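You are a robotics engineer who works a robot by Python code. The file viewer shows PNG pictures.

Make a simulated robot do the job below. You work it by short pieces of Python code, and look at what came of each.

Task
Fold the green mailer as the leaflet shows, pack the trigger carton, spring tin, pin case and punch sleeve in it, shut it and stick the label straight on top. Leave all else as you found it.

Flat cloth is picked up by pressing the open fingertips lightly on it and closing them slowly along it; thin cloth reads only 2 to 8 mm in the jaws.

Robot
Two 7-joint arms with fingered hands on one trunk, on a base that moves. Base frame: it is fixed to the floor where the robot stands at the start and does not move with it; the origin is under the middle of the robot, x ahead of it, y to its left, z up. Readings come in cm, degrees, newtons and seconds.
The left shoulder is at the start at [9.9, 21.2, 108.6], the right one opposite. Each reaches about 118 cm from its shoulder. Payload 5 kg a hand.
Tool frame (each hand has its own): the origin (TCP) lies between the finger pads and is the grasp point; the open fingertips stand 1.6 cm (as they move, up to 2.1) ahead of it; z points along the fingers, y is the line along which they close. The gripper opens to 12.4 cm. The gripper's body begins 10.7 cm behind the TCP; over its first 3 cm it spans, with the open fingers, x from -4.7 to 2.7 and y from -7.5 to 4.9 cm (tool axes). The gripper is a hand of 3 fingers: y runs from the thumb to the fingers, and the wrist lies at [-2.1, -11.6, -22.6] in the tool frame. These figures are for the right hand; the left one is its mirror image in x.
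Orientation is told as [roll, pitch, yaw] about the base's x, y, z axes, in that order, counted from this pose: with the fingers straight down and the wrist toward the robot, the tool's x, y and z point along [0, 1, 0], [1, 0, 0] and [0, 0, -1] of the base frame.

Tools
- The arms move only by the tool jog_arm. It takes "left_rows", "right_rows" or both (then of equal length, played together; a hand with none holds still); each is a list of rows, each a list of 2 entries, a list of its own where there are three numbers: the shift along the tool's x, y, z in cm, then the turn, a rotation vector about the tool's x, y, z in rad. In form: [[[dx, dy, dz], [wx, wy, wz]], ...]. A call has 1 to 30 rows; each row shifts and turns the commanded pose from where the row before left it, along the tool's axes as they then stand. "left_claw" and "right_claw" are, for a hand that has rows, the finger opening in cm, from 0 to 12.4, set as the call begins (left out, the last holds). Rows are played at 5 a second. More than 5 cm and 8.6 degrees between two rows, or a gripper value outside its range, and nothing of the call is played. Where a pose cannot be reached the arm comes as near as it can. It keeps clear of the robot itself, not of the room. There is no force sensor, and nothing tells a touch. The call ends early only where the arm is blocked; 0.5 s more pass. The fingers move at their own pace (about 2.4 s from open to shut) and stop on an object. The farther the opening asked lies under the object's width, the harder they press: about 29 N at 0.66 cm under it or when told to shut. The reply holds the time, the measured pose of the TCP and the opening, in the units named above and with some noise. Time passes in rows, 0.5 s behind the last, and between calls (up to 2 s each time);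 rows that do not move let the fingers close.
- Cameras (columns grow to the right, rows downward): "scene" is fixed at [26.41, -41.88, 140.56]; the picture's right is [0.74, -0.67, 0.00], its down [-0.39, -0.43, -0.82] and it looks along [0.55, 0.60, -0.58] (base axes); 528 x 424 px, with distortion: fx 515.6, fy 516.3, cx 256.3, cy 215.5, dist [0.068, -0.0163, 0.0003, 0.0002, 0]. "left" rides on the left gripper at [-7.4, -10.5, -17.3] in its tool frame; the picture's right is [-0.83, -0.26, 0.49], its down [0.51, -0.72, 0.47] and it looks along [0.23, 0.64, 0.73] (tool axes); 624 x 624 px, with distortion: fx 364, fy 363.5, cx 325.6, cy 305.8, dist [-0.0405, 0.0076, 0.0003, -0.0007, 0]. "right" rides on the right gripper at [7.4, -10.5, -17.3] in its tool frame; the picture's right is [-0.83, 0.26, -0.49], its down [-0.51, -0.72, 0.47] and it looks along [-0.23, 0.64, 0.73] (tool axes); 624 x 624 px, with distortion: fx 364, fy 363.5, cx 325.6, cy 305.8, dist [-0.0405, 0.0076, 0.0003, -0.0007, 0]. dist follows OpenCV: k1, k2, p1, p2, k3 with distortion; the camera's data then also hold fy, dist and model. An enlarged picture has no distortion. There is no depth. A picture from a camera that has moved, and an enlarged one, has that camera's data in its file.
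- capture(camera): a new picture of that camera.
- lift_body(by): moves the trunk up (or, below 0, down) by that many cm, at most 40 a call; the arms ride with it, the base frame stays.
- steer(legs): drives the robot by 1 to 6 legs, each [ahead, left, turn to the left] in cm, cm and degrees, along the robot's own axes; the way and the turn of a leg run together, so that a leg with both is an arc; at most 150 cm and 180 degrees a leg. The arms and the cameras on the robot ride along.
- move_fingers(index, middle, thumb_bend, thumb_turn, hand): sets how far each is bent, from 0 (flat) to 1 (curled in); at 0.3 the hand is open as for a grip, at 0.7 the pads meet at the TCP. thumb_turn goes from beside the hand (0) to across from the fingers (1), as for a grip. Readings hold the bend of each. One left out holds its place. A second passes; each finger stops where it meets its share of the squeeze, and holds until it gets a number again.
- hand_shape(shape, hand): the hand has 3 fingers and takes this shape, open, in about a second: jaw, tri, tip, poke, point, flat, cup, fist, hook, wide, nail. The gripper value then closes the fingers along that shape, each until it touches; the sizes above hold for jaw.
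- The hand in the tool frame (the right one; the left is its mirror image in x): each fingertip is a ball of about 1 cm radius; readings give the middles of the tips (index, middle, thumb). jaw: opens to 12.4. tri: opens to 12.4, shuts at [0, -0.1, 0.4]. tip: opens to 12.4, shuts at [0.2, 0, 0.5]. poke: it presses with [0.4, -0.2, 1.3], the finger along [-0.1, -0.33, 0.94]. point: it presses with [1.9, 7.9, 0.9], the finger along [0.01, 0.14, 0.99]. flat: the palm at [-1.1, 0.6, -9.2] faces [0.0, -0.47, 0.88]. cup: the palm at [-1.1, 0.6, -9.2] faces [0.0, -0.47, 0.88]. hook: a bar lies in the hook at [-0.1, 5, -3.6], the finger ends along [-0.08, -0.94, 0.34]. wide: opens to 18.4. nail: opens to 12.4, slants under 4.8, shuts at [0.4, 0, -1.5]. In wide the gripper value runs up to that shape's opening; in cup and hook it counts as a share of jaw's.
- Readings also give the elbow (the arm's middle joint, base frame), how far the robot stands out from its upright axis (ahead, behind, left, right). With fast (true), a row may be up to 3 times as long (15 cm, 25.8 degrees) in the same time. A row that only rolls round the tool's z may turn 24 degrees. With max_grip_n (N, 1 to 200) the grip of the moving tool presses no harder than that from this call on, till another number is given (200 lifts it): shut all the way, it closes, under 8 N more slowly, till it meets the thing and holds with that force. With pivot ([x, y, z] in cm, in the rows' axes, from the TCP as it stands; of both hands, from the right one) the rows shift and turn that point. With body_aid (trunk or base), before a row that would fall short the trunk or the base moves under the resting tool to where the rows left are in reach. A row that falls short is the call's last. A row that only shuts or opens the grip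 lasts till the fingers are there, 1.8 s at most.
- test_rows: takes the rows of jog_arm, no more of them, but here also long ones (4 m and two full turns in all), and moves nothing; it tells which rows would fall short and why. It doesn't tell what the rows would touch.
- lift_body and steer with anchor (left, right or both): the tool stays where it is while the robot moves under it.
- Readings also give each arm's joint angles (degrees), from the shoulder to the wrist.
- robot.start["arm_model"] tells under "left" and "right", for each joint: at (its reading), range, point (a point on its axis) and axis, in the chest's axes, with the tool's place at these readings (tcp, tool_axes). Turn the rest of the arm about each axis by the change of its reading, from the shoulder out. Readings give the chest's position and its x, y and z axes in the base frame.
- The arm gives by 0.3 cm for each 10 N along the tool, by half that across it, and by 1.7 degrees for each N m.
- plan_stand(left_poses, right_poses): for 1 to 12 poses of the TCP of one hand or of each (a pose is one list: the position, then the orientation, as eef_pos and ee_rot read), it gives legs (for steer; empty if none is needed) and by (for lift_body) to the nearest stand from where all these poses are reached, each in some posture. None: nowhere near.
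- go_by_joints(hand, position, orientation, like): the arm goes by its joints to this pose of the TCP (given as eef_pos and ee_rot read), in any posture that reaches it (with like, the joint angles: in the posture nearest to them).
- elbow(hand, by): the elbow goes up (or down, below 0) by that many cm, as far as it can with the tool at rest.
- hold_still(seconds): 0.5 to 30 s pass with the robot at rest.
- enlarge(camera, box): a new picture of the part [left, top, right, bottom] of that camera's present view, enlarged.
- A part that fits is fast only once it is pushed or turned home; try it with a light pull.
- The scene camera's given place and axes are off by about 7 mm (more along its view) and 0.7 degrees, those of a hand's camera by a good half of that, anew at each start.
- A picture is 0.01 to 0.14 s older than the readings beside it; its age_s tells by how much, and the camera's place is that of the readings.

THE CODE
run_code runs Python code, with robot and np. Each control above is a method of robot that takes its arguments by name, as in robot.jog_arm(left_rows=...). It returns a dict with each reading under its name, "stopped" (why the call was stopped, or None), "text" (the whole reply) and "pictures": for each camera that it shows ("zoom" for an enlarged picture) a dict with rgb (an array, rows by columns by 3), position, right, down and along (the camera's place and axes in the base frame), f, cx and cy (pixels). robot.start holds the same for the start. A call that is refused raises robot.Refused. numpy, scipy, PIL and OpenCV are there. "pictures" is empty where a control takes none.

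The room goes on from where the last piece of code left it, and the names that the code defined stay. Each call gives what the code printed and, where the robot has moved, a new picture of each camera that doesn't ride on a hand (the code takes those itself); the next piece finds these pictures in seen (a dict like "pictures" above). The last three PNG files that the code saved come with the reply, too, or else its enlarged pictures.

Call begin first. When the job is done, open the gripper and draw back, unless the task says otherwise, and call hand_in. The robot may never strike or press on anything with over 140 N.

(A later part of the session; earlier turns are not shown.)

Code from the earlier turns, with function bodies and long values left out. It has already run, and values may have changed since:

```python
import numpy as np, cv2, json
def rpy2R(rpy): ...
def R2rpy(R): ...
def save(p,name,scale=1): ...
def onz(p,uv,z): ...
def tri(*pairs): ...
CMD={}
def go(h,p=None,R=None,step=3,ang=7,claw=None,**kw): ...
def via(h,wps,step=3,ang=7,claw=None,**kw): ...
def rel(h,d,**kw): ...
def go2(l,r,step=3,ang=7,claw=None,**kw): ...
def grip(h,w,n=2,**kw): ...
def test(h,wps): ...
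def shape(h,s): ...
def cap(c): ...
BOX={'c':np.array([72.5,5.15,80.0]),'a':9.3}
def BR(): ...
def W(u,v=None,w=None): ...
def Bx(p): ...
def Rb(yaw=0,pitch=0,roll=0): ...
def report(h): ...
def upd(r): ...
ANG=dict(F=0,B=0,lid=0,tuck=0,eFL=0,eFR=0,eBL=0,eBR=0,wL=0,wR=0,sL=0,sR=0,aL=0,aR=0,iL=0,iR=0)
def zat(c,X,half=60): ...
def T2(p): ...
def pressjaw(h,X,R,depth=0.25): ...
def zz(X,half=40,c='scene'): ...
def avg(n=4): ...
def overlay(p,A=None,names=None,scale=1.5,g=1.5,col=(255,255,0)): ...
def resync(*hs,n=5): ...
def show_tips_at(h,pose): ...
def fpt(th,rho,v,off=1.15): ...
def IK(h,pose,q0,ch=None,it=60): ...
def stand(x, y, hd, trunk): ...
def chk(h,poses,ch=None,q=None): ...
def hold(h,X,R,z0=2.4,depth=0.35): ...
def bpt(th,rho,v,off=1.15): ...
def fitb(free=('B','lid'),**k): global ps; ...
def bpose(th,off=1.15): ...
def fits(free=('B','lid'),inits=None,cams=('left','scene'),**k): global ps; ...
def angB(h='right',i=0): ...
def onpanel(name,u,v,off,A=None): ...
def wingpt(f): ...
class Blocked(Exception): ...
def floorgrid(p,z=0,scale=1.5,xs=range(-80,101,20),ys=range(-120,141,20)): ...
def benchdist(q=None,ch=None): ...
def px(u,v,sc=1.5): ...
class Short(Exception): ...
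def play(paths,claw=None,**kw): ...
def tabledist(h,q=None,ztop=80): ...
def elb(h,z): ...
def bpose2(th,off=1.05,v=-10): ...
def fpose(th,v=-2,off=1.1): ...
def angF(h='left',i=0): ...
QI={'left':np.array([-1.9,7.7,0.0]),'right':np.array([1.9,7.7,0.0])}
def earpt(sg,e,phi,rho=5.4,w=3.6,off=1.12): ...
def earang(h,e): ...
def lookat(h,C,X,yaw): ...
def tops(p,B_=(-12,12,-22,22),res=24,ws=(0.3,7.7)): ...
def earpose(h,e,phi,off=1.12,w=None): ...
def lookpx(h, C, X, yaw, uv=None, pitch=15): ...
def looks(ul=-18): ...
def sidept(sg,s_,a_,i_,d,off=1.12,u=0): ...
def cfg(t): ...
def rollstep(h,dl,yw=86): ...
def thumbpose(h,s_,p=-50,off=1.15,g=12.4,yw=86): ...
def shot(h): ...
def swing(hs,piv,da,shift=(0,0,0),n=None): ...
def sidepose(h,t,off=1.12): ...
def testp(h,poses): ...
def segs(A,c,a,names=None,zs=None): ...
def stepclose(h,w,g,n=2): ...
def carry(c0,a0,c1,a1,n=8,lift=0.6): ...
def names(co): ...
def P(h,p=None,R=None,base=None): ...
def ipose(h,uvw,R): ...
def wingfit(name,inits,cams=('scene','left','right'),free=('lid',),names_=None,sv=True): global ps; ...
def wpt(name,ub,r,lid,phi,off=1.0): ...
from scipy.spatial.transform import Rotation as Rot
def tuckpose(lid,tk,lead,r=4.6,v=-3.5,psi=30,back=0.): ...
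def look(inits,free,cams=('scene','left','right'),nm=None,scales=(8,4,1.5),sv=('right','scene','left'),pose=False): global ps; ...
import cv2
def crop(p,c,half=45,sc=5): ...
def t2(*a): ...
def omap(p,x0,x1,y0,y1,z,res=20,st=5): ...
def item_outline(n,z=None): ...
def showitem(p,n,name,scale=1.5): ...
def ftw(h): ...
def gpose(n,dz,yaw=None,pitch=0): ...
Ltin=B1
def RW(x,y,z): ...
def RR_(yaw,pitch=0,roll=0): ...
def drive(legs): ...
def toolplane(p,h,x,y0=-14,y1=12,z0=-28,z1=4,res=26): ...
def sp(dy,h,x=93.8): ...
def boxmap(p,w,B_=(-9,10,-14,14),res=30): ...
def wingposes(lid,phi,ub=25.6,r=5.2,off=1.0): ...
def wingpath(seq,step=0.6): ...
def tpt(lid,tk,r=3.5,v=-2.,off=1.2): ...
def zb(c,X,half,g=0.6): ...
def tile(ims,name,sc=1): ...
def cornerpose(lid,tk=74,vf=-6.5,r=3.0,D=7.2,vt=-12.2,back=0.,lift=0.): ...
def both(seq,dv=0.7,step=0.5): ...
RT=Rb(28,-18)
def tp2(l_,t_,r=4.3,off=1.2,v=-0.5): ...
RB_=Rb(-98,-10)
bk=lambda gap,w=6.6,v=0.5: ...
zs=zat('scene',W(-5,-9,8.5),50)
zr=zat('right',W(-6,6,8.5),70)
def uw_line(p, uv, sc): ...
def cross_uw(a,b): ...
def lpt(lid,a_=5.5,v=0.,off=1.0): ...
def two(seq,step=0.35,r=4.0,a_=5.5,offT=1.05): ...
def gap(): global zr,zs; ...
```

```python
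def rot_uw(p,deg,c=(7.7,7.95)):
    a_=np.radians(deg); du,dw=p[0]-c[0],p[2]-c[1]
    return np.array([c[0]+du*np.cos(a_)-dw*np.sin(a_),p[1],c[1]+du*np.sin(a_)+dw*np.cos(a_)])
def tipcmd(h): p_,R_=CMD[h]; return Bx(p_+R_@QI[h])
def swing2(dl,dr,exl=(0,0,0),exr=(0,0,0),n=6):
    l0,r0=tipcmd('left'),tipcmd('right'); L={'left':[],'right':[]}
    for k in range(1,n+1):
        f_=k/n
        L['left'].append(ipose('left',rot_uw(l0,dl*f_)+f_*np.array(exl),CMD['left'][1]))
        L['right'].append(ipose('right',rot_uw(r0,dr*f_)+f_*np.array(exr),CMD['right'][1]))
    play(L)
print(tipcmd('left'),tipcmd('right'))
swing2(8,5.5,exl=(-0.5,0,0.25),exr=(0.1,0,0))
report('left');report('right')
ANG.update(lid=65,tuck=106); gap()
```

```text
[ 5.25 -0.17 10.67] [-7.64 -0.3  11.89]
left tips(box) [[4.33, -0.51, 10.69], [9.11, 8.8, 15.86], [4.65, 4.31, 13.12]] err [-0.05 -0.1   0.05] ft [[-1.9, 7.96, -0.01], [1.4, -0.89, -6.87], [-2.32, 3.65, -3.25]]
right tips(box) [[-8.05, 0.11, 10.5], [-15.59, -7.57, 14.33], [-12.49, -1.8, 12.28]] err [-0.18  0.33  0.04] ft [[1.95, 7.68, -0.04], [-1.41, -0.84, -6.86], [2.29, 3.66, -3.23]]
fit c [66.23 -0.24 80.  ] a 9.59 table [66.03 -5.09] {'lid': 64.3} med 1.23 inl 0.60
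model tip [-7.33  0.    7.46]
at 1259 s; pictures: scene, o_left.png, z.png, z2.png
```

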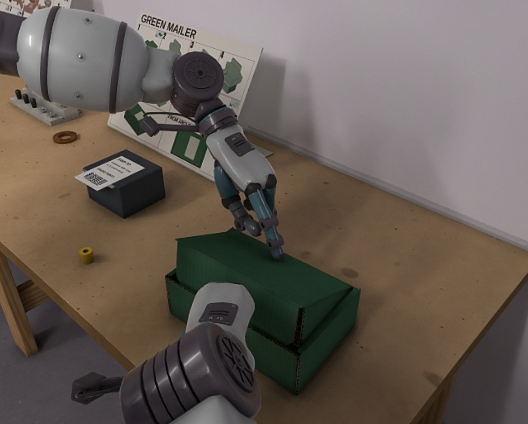

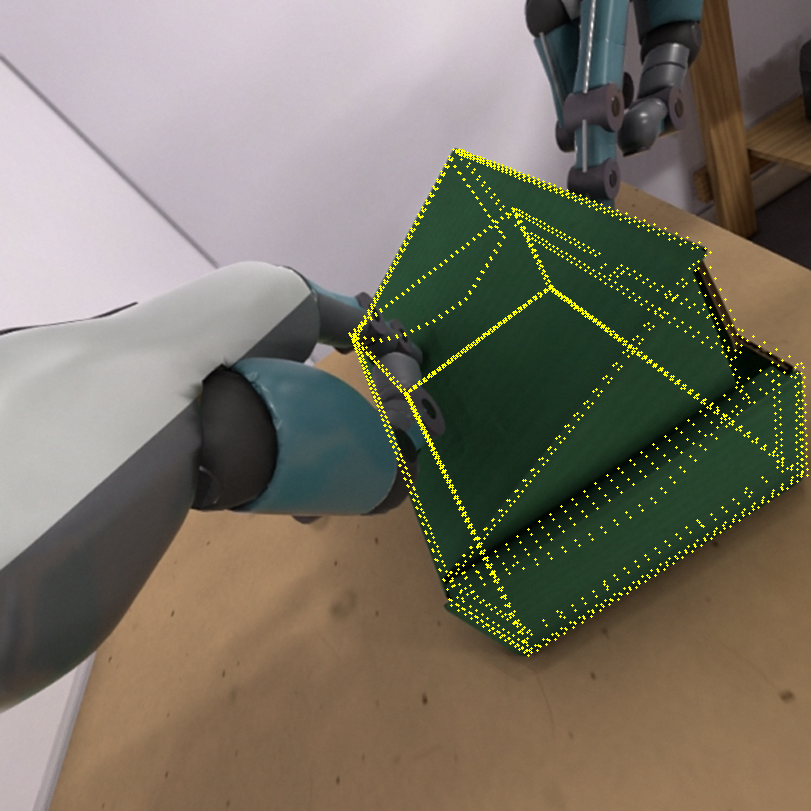

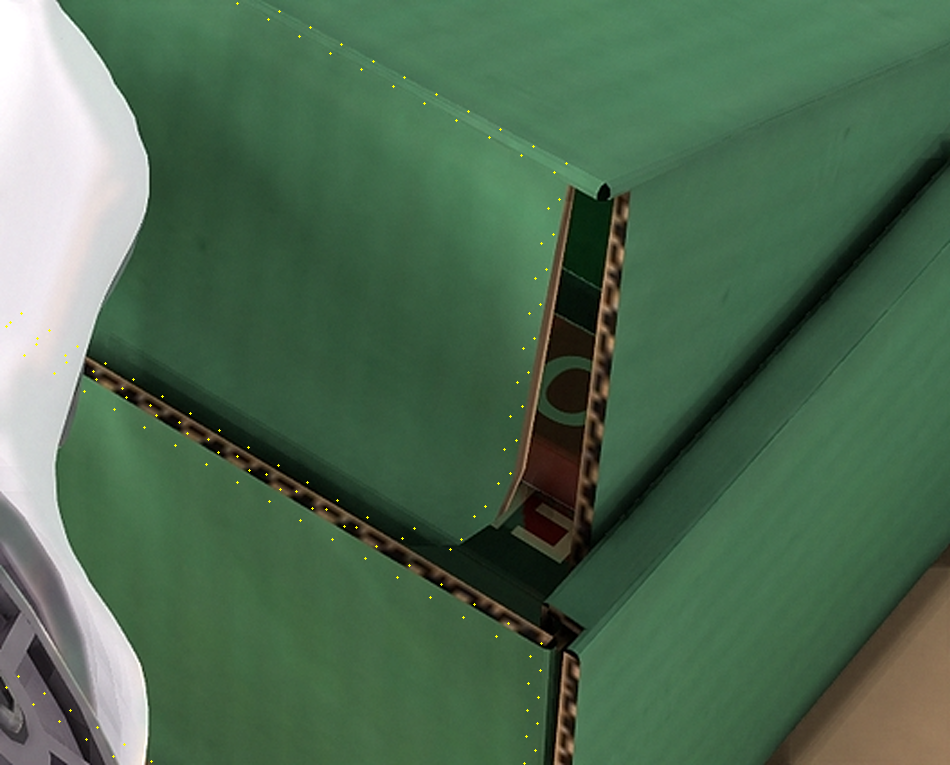

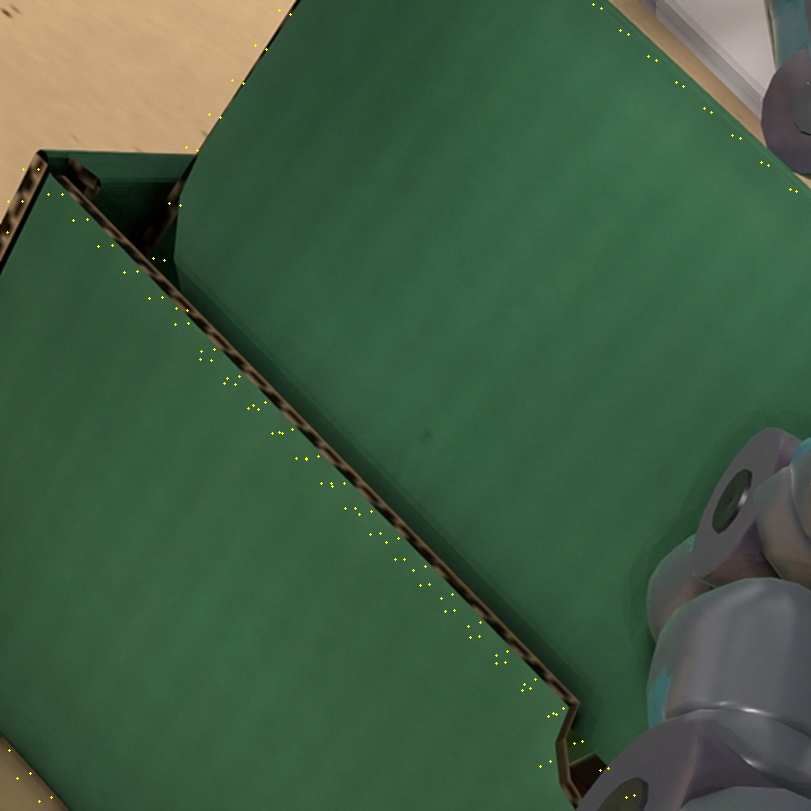

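```python
swing2(9,2.5,exl=(-1.2,0,0.4),exr=(-0.1,0,0))
report('left');report('right')
t_=tipcmd('right')
go('right',*ipose('right',t_+[-1.5,0,0.3],RT),step=0.3)
go('right',*ipose('right',t_+[-5,-1,4],RT),step=1.5)
report('left')
ANG.update(lid=73,tuck=100); gap()
```

```text
left tips(box) [[2.93, -0.2, 10.84], [7.59, 9.01, 15.93], [3.18, 4.44, 13.23]] err [-0.02 -0.14  0.28] ft [[-1.92, 7.76, -0.04], [1.4, -0.89, -6.87], [-2.32, 3.65, -3.25]]
right tips(box) [[-8.17, 0.0, 9.74], [-15.67, -7.58, 13.69], [-12.61, -1.8, 11.62]] err [-0.18  0.21  0.07] ft [[1.83, 7.62, 0.02], [-1.41, -0.84, -6.86], [2.29, 3.66, -3.23]]
left tips(box) [[2.79, -0.03, 10.74], [7.56, 9.08, 15.85], [3.11, 4.55, 13.16]] err [-0.09 -0.06  0.2 ] ft [[-1.94, 7.7, -0.03], [1.4, -0.89, -6.87], [-2.32, 3.65, -3.25]]
fit c [66.24 -0.18 80.  ] a 9.38 table [66.05 -5.03] {'lid': 70.3} med 1.44 inl 0.61
model tip [-7.95  0.    6.  ]
at 1264 s; pictures: scene, o_left.png, z.png, z2.png
```

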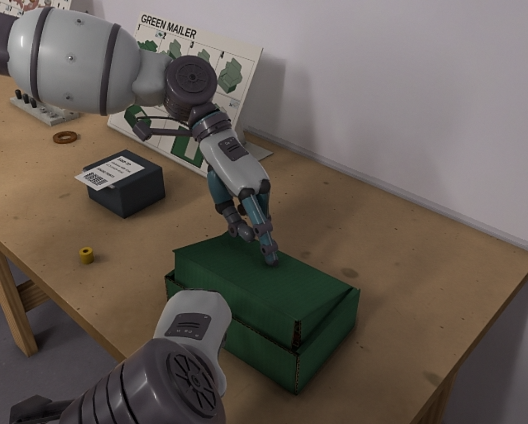

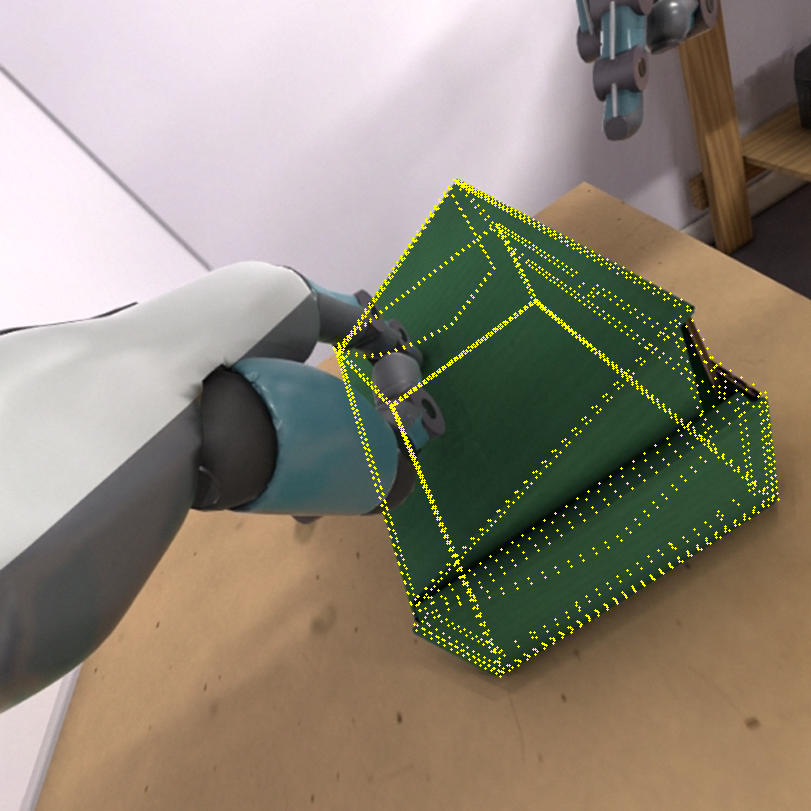

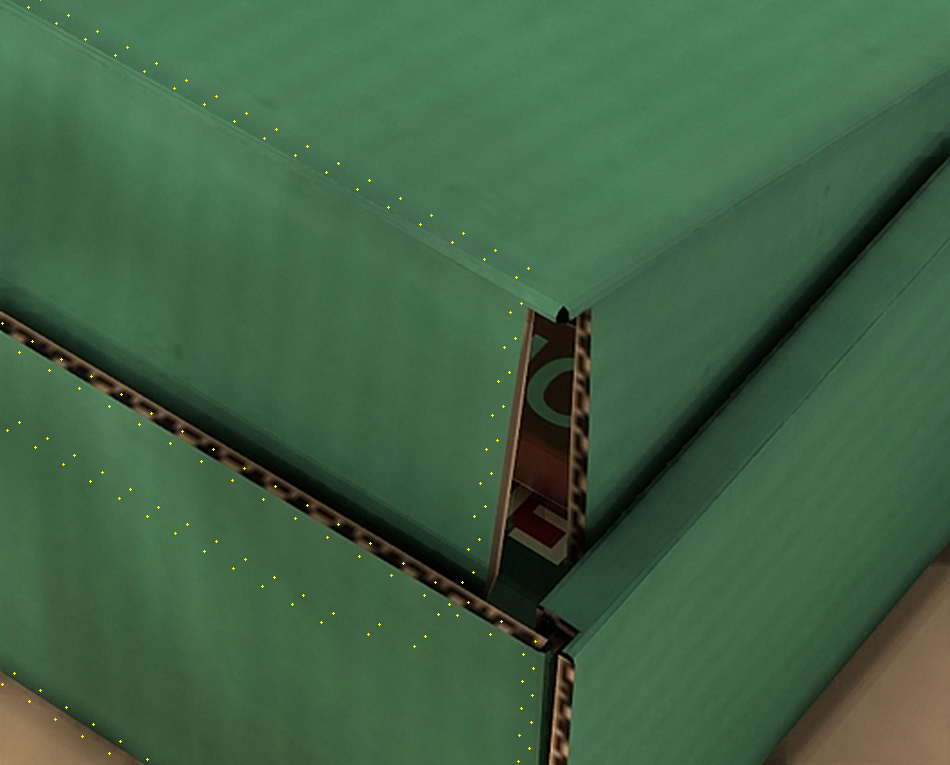

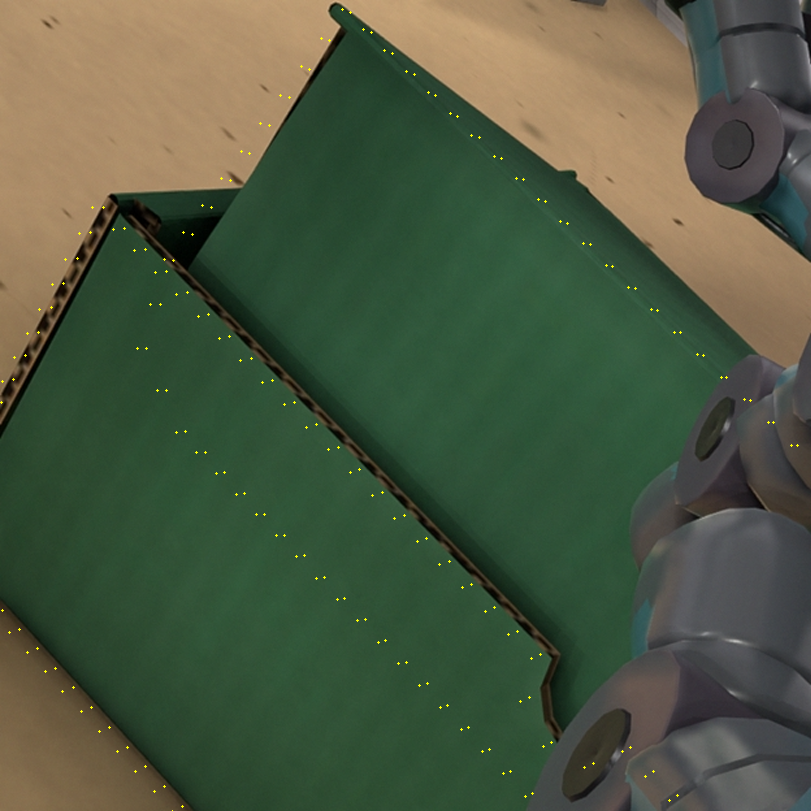

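```python
RT2=Rb(30,-5)
via('right',[ipose('right',(-12,-1,16.5),RT),ipose('right',lpt(70.3,12.5,-1,3),RT2)],step=2)
via('right',[ipose('right',lpt(l_,12.5,-1,1.15),RT2) for l_ in (70.3,75,80)],step=0.4)
go('left',*ipose('left',(3,4,16),RB_),step=1.5)
via('right',[ipose('right',lpt(l_,12.5,-1,1.15),RT2) for l_ in (85,89)],step=0.3); report('right')
ANG.update(lid=88,tuck=91); gap()
```

```text
right tips(box) [[-4.71, -0.8, 9.65], [-11.03, -8.29, 15.72], [-8.73, -2.66, 12.53]] err [-0.08  0.15  0.14] ft [[1.86, 7.79, 0.04], [-1.41, -0.84, -6.86], [2.29, 3.66, -3.23]]
fit c [66.19 -0.14 80.  ] a 9.17 table [66.   -4.99] {'lid': 88.5} med 0.72 inl 0.66
model tip [-7.68  0.    1.13]
at 1271 s; pictures: scene, o_left.png, z.png, z2.png
```

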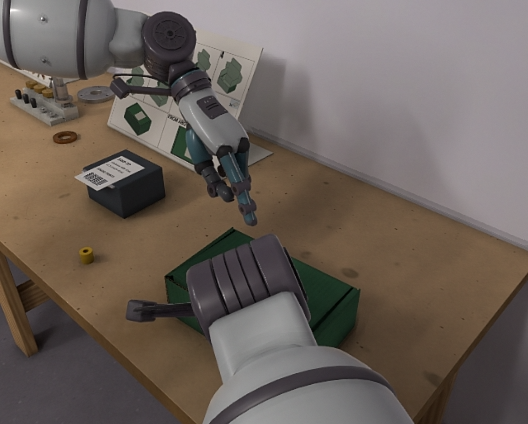

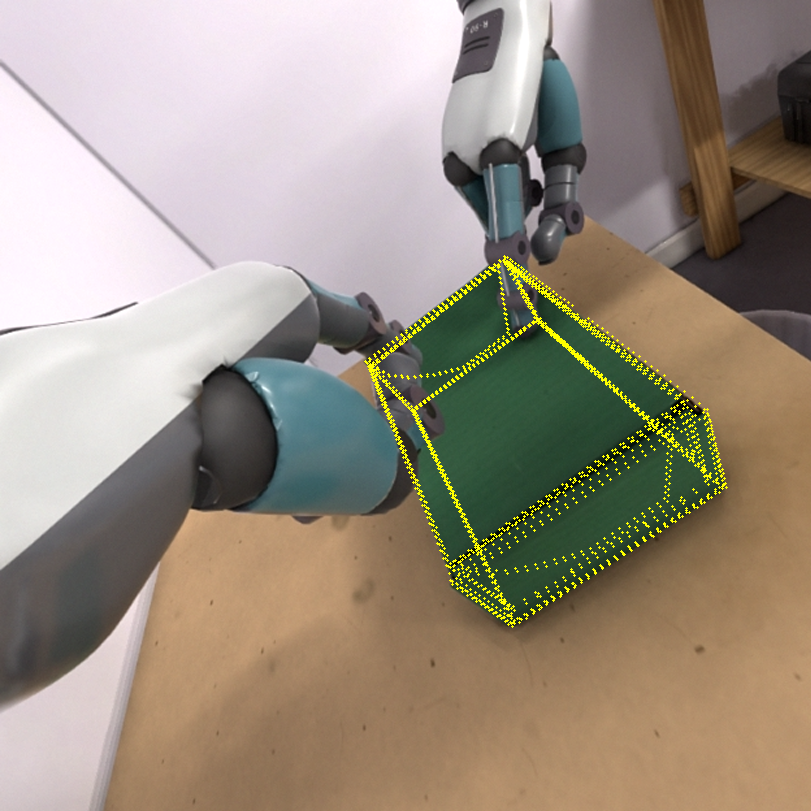

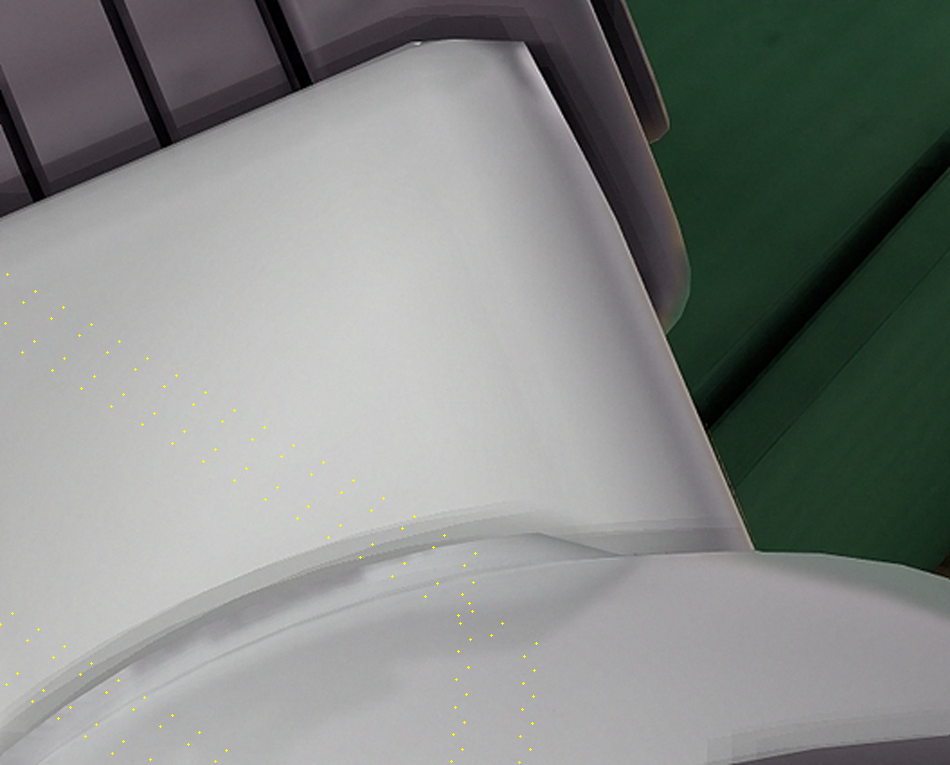

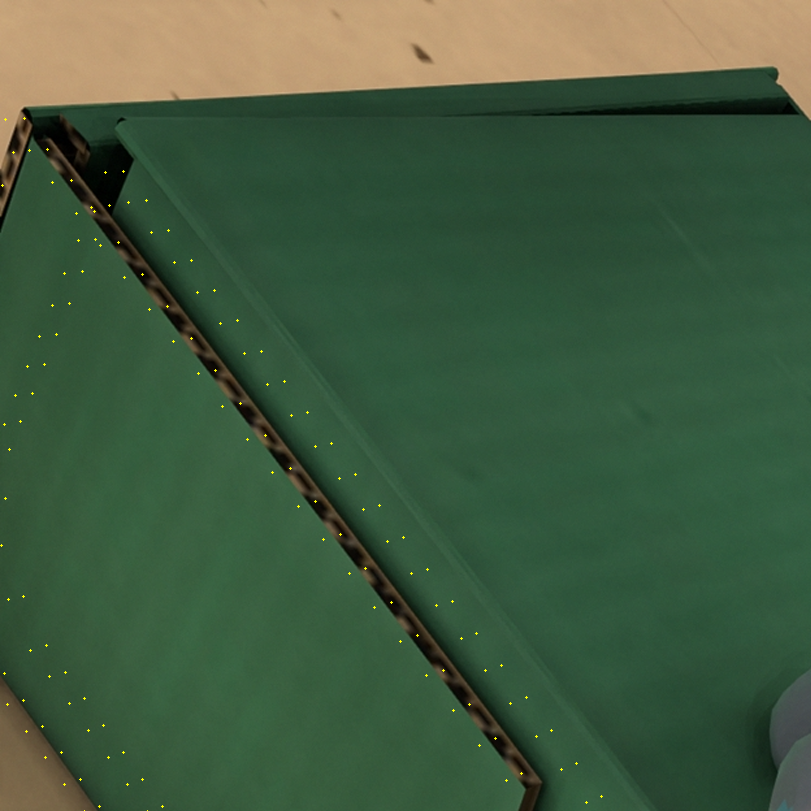

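```python
for k in range(4):
    rel('right',[0,0,-0.3]); report('right')
zA=zb('right',W(-7,6,8),70); zL=zb('left',W(-6,11,8),70)
rel('right',[0,0,0.8]); rel('right',[0,0,1.5]); 
zB=zb('right',W(-7,6,8),70); zM=zb('left',W(-6,11,8),70)
tile([zA,zB],'a.png'); tile([zL,zM],'b.png')
```

```text
right tips(box) [[-4.6, -0.81, 9.14], [-10.89, -8.29, 15.23], [-8.61, -2.66, 12.03]] err [-0.05  0.24 -0.05] ft [[1.86, 7.79, 0.04], [-1.41, -0.84, -6.86], [2.29, 3.66, -3.23]]
right tips(box) [[-4.74, -0.68, 8.96], [-10.9, -8.19, 15.05], [-8.63, -2.56, 11.84]] err [-0.07  0.33  0.06] ft [[1.93, 7.7, 0.02], [-1.41, -0.84, -6.86], [2.29, 3.66, -3.23]]
right tips(box) [[-4.67, -0.69, 8.63], [-10.85, -8.19, 14.7], [-8.57, -2.56, 11.5]] err [-0.01  0.34  0.02] ft [[1.93, 7.7, 0.02], [-1.41, -0.84, -6.86], [2.29, 3.66, -3.23]]
right tips(box) [[-4.71, -0.69, 8.5], [-10.87, -8.2, 14.59], [-8.61, -2.57, 11.38]] err [-0.04  0.32  0.2 ] ft [[1.93, 7.7, 0.02], [-1.41, -0.84, -6.86], [2.29, 3.66, -3.23]]
at 1275 s; pictures: scene, a.png, b.png
```

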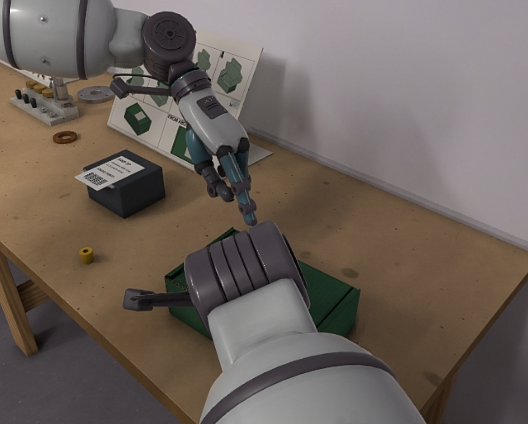

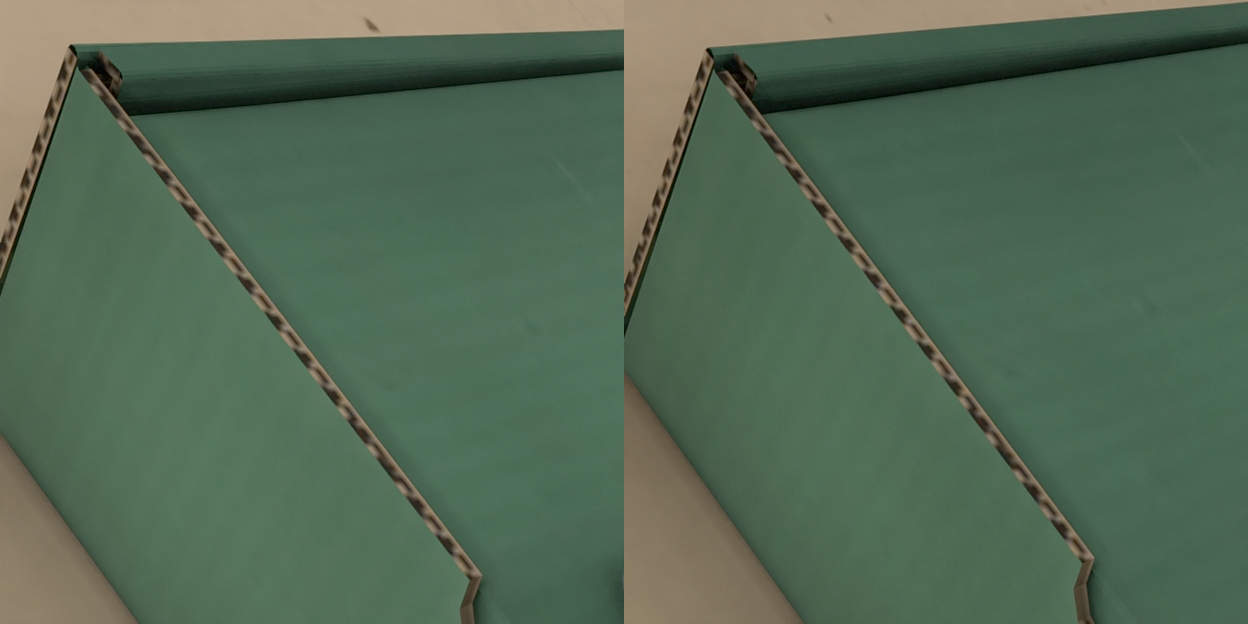

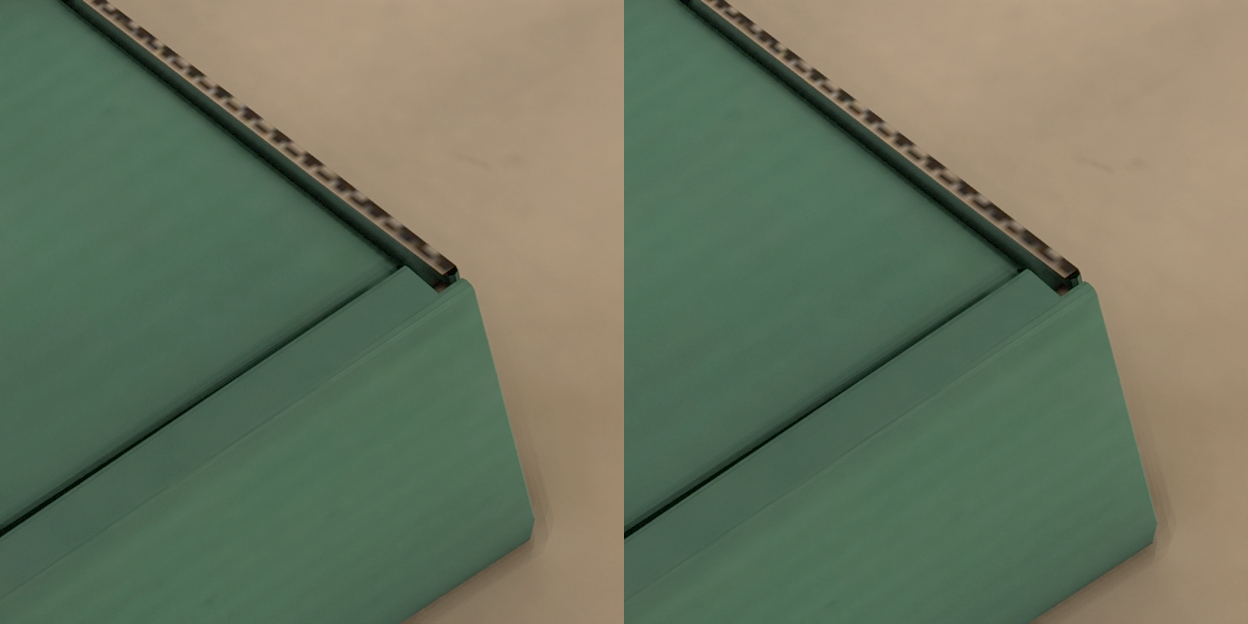

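```python
go('right',*ipose('right',(-6,-6,15),RT2),step=2)
go2(ipose('left',(-6,24,20),Rb(-60,-10)),ipose('right',(-6,-18,18),Rb(45,-12)),step=3)
upd(robot.hold_still(seconds=8))
ANG.update(lid=92,tuck=90,wL=90,wR=90)
look({},('lid',),pose=True,scales=(6,3,1.2),nm=['base','F','B','sL','sR'],sv=('scene',))
z=zat('scene',np.array([66,44,86.]),55); save(np.clip(255*(z['rgb']/255.)**0.7,0,255).astype(np.uint8),'z.png',1.7)
z=zat('scene',W(0,0,6),110); save(np.clip(255*(z['rgb']/255.)**0.7,0,255).astype(np.uint8),'z2.png',1.7)
```

```text
fit c [66.42 -0.32 80.  ] a 9.71 table [66.22 -5.18] {'lid': 92.0} med 0.50 inl 0.73
at 1287 s; pictures: scene, o_scene.png, z.png, z2.png
```

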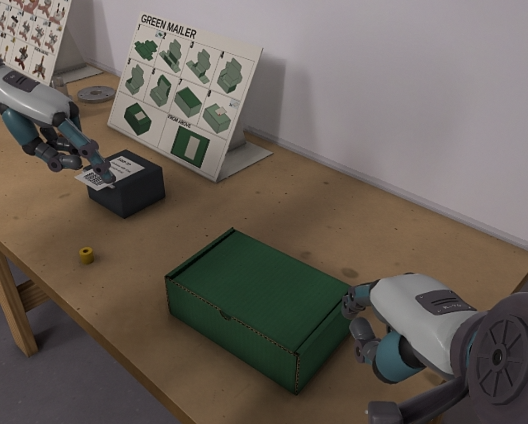

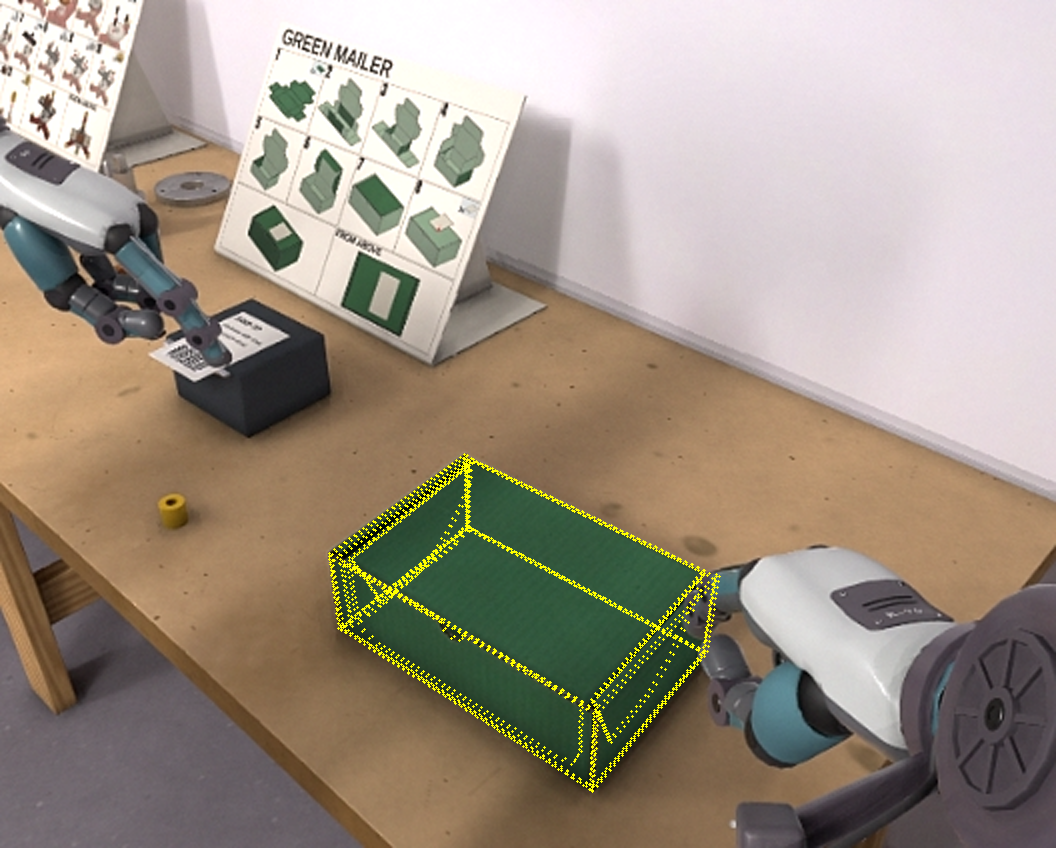

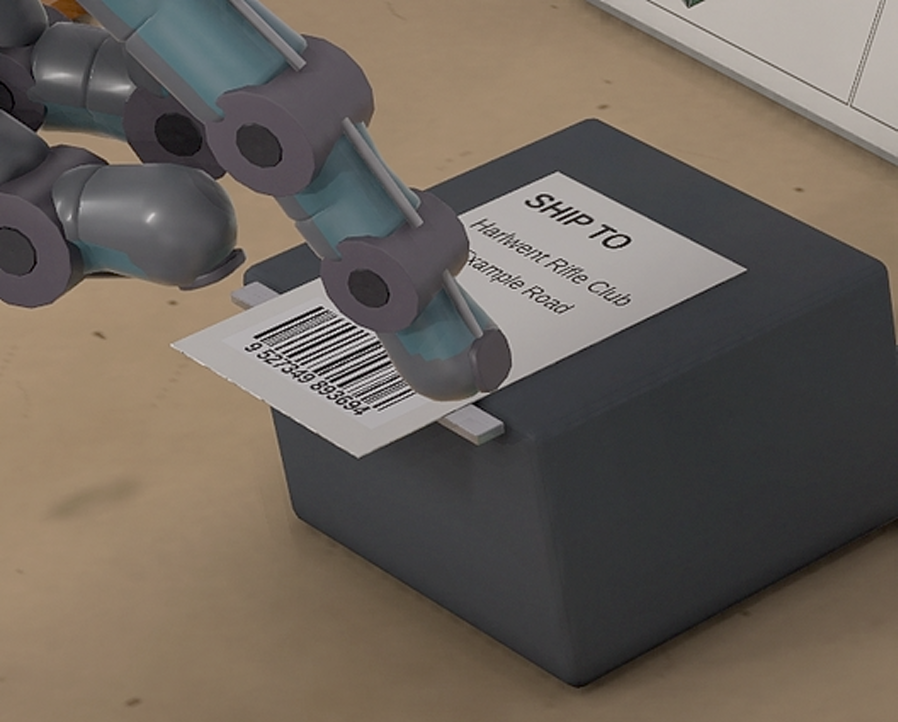

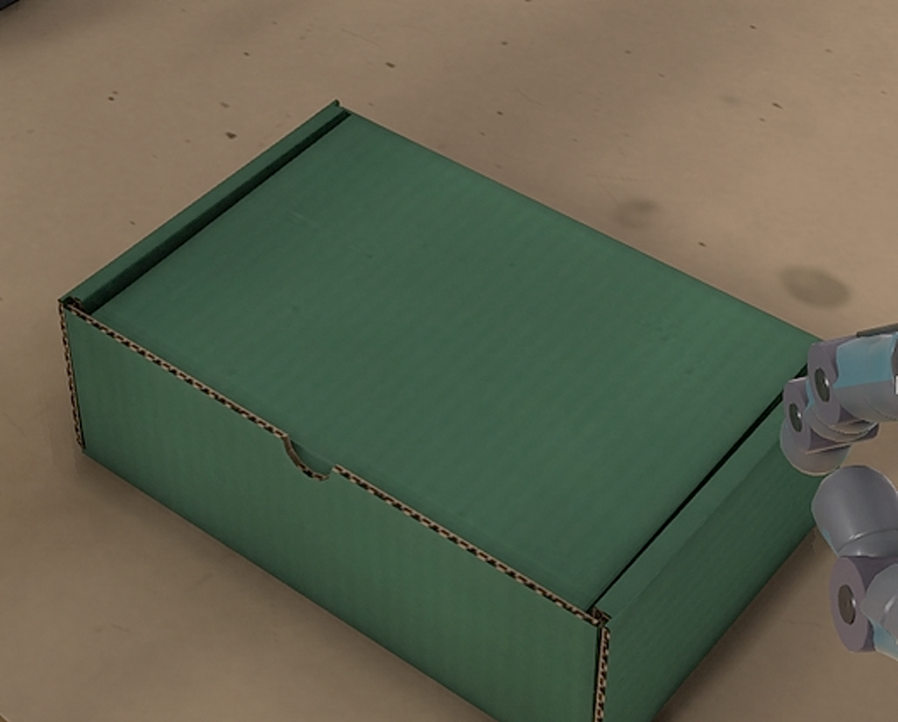

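```python
shape('left','jaw'); grip('left',0,3)
v5=lookpx('left',np.array((55,42,112.)),np.array((78,45,86.)),0,(440,300))
print(v5[0],R2rpy(v5[1]))
go('left',*v5,step=3); C1=cap('left'); save(C1['rgb'],'c1.png',1.3)
zf=zat('left',np.array([88.5,47,85.]),75); save(zf['rgb'],'zf.png',1.5)
zl1=zat('left',np.array([66.4,43.9,87.7]),115); save(zl1['rgb'],'zl1.png',1.5)
```

```text
[66.39 51.67 96.47] [-0.05 -8.66 10.7 ]
at 1297 s; pictures: scene, c1.png, zf.png, zl1.png
```

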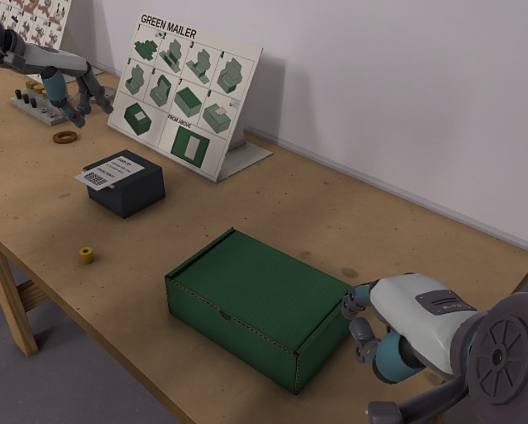

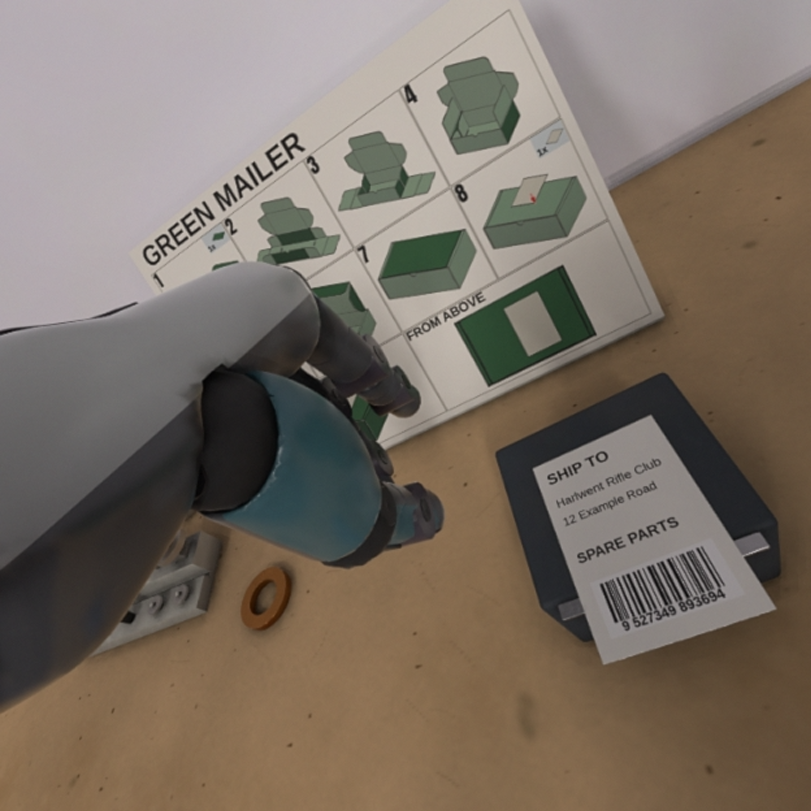

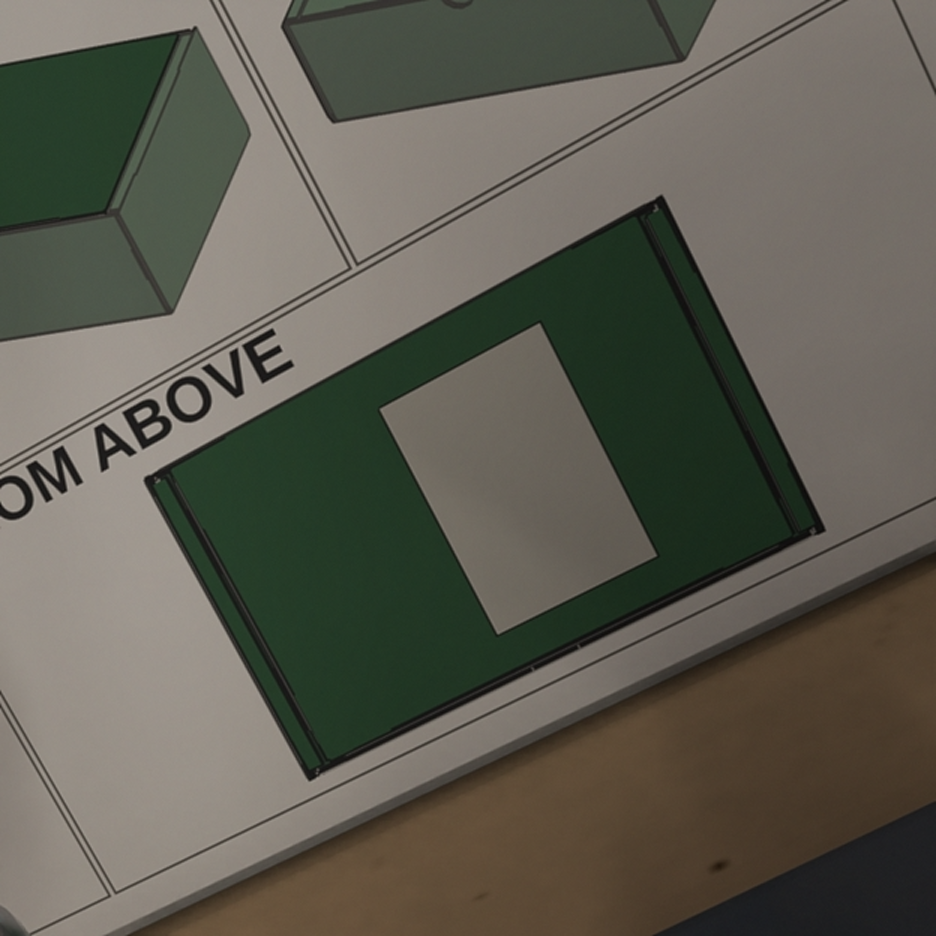

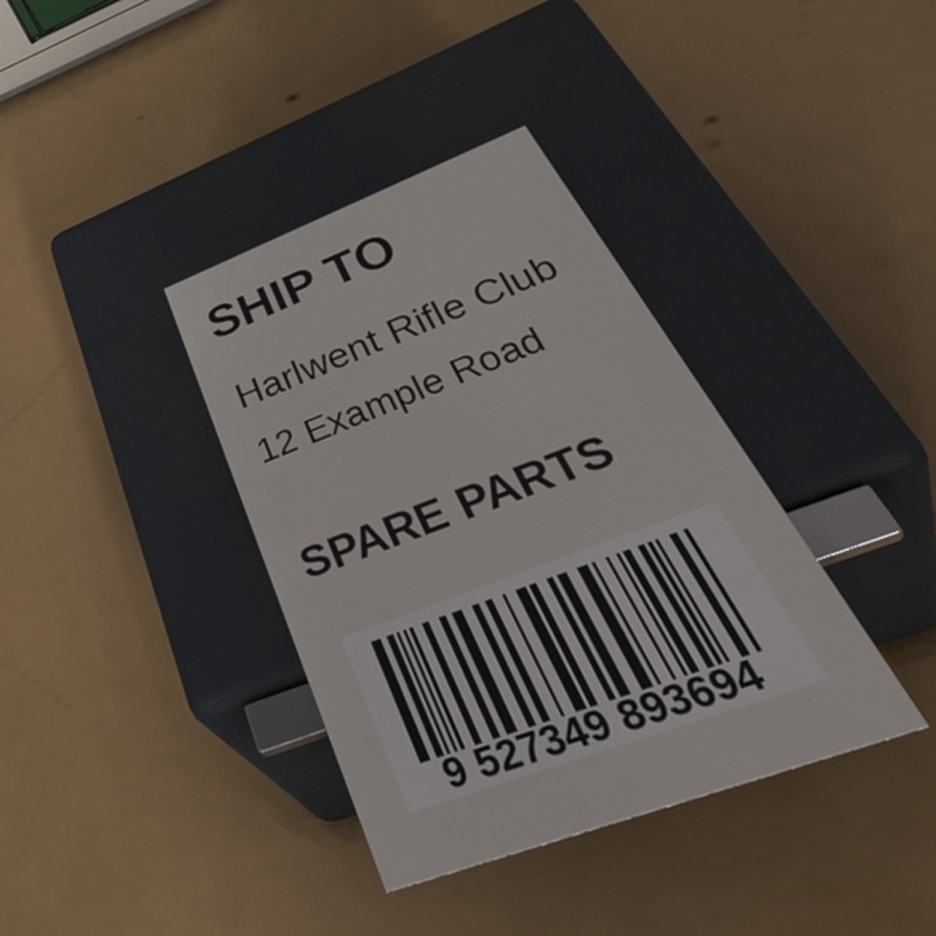

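```python
H=cv2.getPerspectiveTransform(np.float32([(145,479),(662,196),(825,530),(310,780)]),np.float32([(7.9,12.35),(7.9,-12.35),(-8.0,-12.35),(-8.0,12.35)]))
LW=cv2.perspectiveTransform(np.float32([[(379,409),(541,322),(659,556),(497,636),(556,657)]]),H)[0]; print(LW.round(2),LW[:4].mean(0))
zsl=zat('scene',np.array([66,44,86.]),55); save(zsl['rgb'],'zs.png',1.7)
def pxs(uv,sc): return ((uv[0]+0.5)/sc-0.5,(uv[1]+0.5)/sc-0.5)
LC=[]
for a_,b_,c_ in (((164,290),(558,171),(458,317)),((526,126),(747,269),(560,235)),((929,727),(358,458),(673,333)),((387,892),(170,347),(535,433))):
    X,e=tri((zl1,pxs(a_,1.5)),(zsl,pxs(b_,1.7)),(Ltin,pxs(c_,1.5))); LC.append(X); print(X.round(2),e)
LC=np.array(LC); d=(LC[0]+LC[1]-LC[2]-LC[3])/2; print('len',np.linalg.norm(d),'yaw',np.degrees(np.arctan2(d[1],d[0])),'wid',np.linalg.norm(LC[0]-LC[1]),np.linalg.norm(LC[2]-LC[3]))
print('bar front', onz(zl1,pxs((902,537),1.5),87.5), onz(zl1,pxs((262,753),1.5),87.5))
```

```text
[[ 5.67  1.82]
 [ 5.66 -5.83]
 [-5.8  -5.83]
 [-5.8   1.85]
 [-7.85 -0.  ]] [-0.06 -2.  ]
[71.83 48.37 87.43] [0.05, 0.06, 0.06]
[72.63 40.72 87.53] [0.06, 0.02, 0.06]
[61.28 39.42 87.49] [0.07, 0.03, 0.06]
[60.44 47.01 87.47] [0.06, 0.04, 0.08]
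len 11.44752374970237 yaw 6.67182481365692 wid 7.692366345930228 7.63636693722872
bar front [63.69 38.51 87.5 ] [62.62 48.38 87.5 ]
at 1300 s; pictures: zs.png
```

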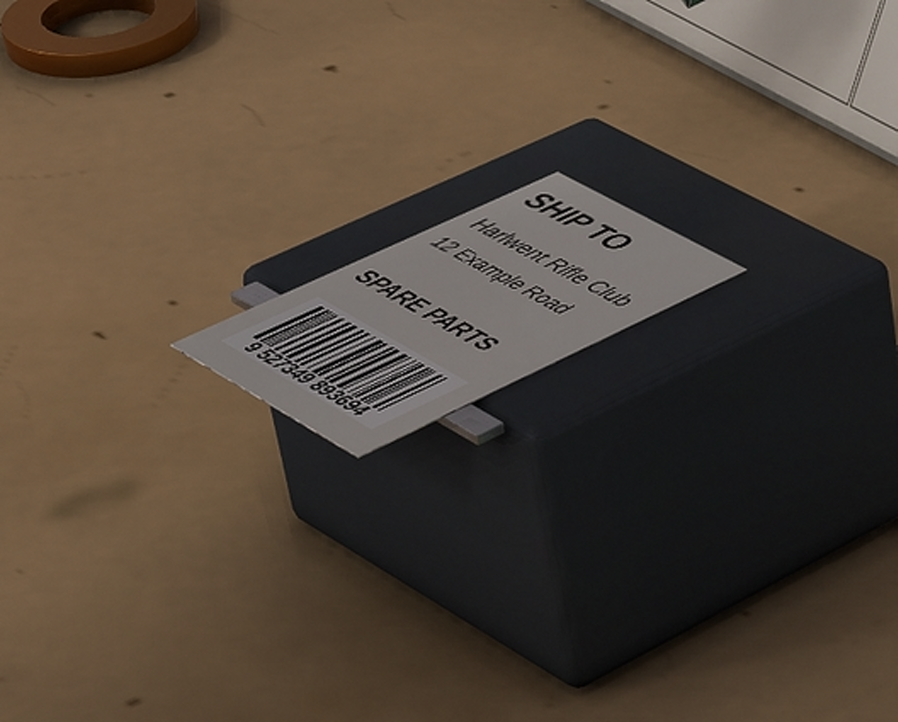

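```python
LY=6.5; ez=np.array([np.cos(np.radians(LY)),np.sin(np.radians(LY)),0]); LN=(LC[2]+LC[3])/2; LN[2]=87.48
def Rup(yaw,down=0.):
    a_,d_=np.radians(yaw),np.radians(down)
    z_=np.array([np.cos(a_)*np.cos(d_),np.sin(a_)*np.cos(d_),-np.sin(d_)]); y_=np.array([-np.cos(a_)*np.sin(d_),-np.sin(a_)*np.sin(d_),-np.cos(d_)])
    return np.stack([np.cross(y_,z_),y_,z_],1)
RU=Rup(LY)
gp=(LN+ez*0.65-RU[:,0]*0.2,RU); pre=(gp[0]-ez*6,RU)
lay=(W(-5.0,-2,11.4),Rup(BOX['a'],19))
print(gp[0],R2rpy(RU))
p0=np.array([52,42,99.])
for sg in (1,-1):
    print('roll',sg)
    R0=rpy2R([0,-60,5]); 
    seq=[(p0,R0)]
    # roll about the hand's own axis (wrist to TCP), then to the target
    ax=np.array([-2.1,11.6,22.6]); ax/=np.linalg.norm(ax)
    for k in (45,90,135,180): seq.append((p0,R0@Rot.from_rotvec(ax*np.radians(sg*k)).as_matrix()))
    seq+=[(pre[0]+[0,0,6],RU),pre,gp,(gp[0]+[-2,0,8],RU),(lay[0]+[0,0,6],Rup(BOX['a'],10)),lay]
    chk('left',seq); test('left',seq)
```

```text
[61.48 43.49 87.48] [173.5  90.    0. ]
roll 1
   left [  88.   83. -111.  129.  -60.  -65.  129.] e 0.0 elb [  1.  69. 125.] wrist [ 27.  42. 100.]
   left [  90.   83. -113.  129.  -66.  -59.   88.] e 0.0 elb [  1.  69. 125.] wrist [ 27.  42. 100.]
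   left [  92.   83. -115.  129.  -66.  -51.   44.] e 0.0 elb [  1.  69. 125.] wrist [ 27.  42. 100.]
   left [  94.   83. -118.  129.  -58.  -46.   -6.] e 0.0 elb [  1.  69. 125.] wrist [ 27.  42. 100.]
   left [  97.   82. -121.  129.  -47.  -47.  -57.] e 0.0 elb [  2.  69. 125.] wrist [ 27.  42. 100.]
   left [ 106.   76. -120.  129.    2.  -52.  -84.] e 0.0 elb [  8.  68. 126.] wrist [ 33.  38. 105.]
   left [ 100.   72. -121.  124.   -6.  -51.  -76.] e 0.0 elb [ 10.  67. 124.] wrist [33. 38. 99.]
   left [ 102.   67. -120.  117.   -1.  -48.  -77.] e 0.0 elb [ 14.  66. 124.] wrist [39. 39. 99.]
   left [ 110.   73. -120.  125.    8.  -50.  -86.] e 0.0 elb [ 10.  67. 127.] wrist [ 37.  39. 107.]
   left [ 105.   15. -105.  114.   36.  -92.  -71.] e 0.0 elb [ 43.  35. 123.] wrist [ 42.  -9. 113.]
   left [ 101.   15. -104.  110.   41.  -86.  -74.] e 0.0 elb [ 43.  35. 120.] wrist [ 45.  -8. 110.]
every row is in reach
left fingertips at the last pose, as now bent (base frame): [[61.0, -2.3, 88.1], [62.3, -4.6, 90.7], [62.3, -3.0, 91.9]]
roll -1
   left [  41.   55.  -62.   93. -113. -103.  147.] e 0.0 elb [  6.  59. 101.] wrist [38. 41. 78.]
   left [  62.   58.  -91.  103.  -95. -113.  166.] e 9.7 elb [ 12.  61. 108.] wrist [35. 35. 81.]
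   left [ -4.  67. -19. 120. -89. -96. 166.] e 42.2 elb [-12.  64. 110.] wrist [22. 44. 90.]
   left [ 22.  -7.  28.  93. -26.  52. 169.] e 0.0 elb [ 1. 17. 82.] wrist [38. 41. 78.]
   left [ 17.  29. -12.  93.  31.  56. 169.] e 0.0 elb [-5. 43. 87.] wrist [38. 41. 78.]
   left [ 20.   1.  19. 129.  16. -75. 166.] e 0.0 elb [-1. 23. 82.] wrist [ 33.  38. 105.]
   left [ 16.  -0.  19. 124.  17. -67. 163.] e 0.0 elb [-4. 22. 81.] wrist [33. 38. 99.]
   left [ 23.   0.  18. 117.  15. -67. 164.] e 0.0 elb [ 2. 23. 82.] wrist [39. 39. 99.]
   left [ 25.   2.  18. 125.  15. -78. 166.] e 0.0 elb [ 4. 24. 82.] wrist [ 37.  39. 107.]
   left [ 23. -20. -19. 124. -20. -83. 166.] e 12.9 elb [ 3.  4. 85.] wrist [ 40.   3. 111.]
   left [ 23. -20. -17. 120. -19. -88. 166.] e 13.3 elb [ 4.  4. 85.] wrist [ 42.   3. 108.]
left hand would fall short: row 6, 7, 8, 9, 10, 11 (row 6: joint 5 at its end (1 is at the shoulder); short by 1.0 cm and 12.0 degrees; another posture of the arm reaches the last pose; with body_aid the robot looks for a place from which the rows are in reach)
left fingertips at the last pose, as now bent (base frame): [[61.1, -2.3, 88.3], [62.3, -4.6, 90.7], [62.3, -3.0, 91.9]]
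at 1302 s; pictures: scene
```

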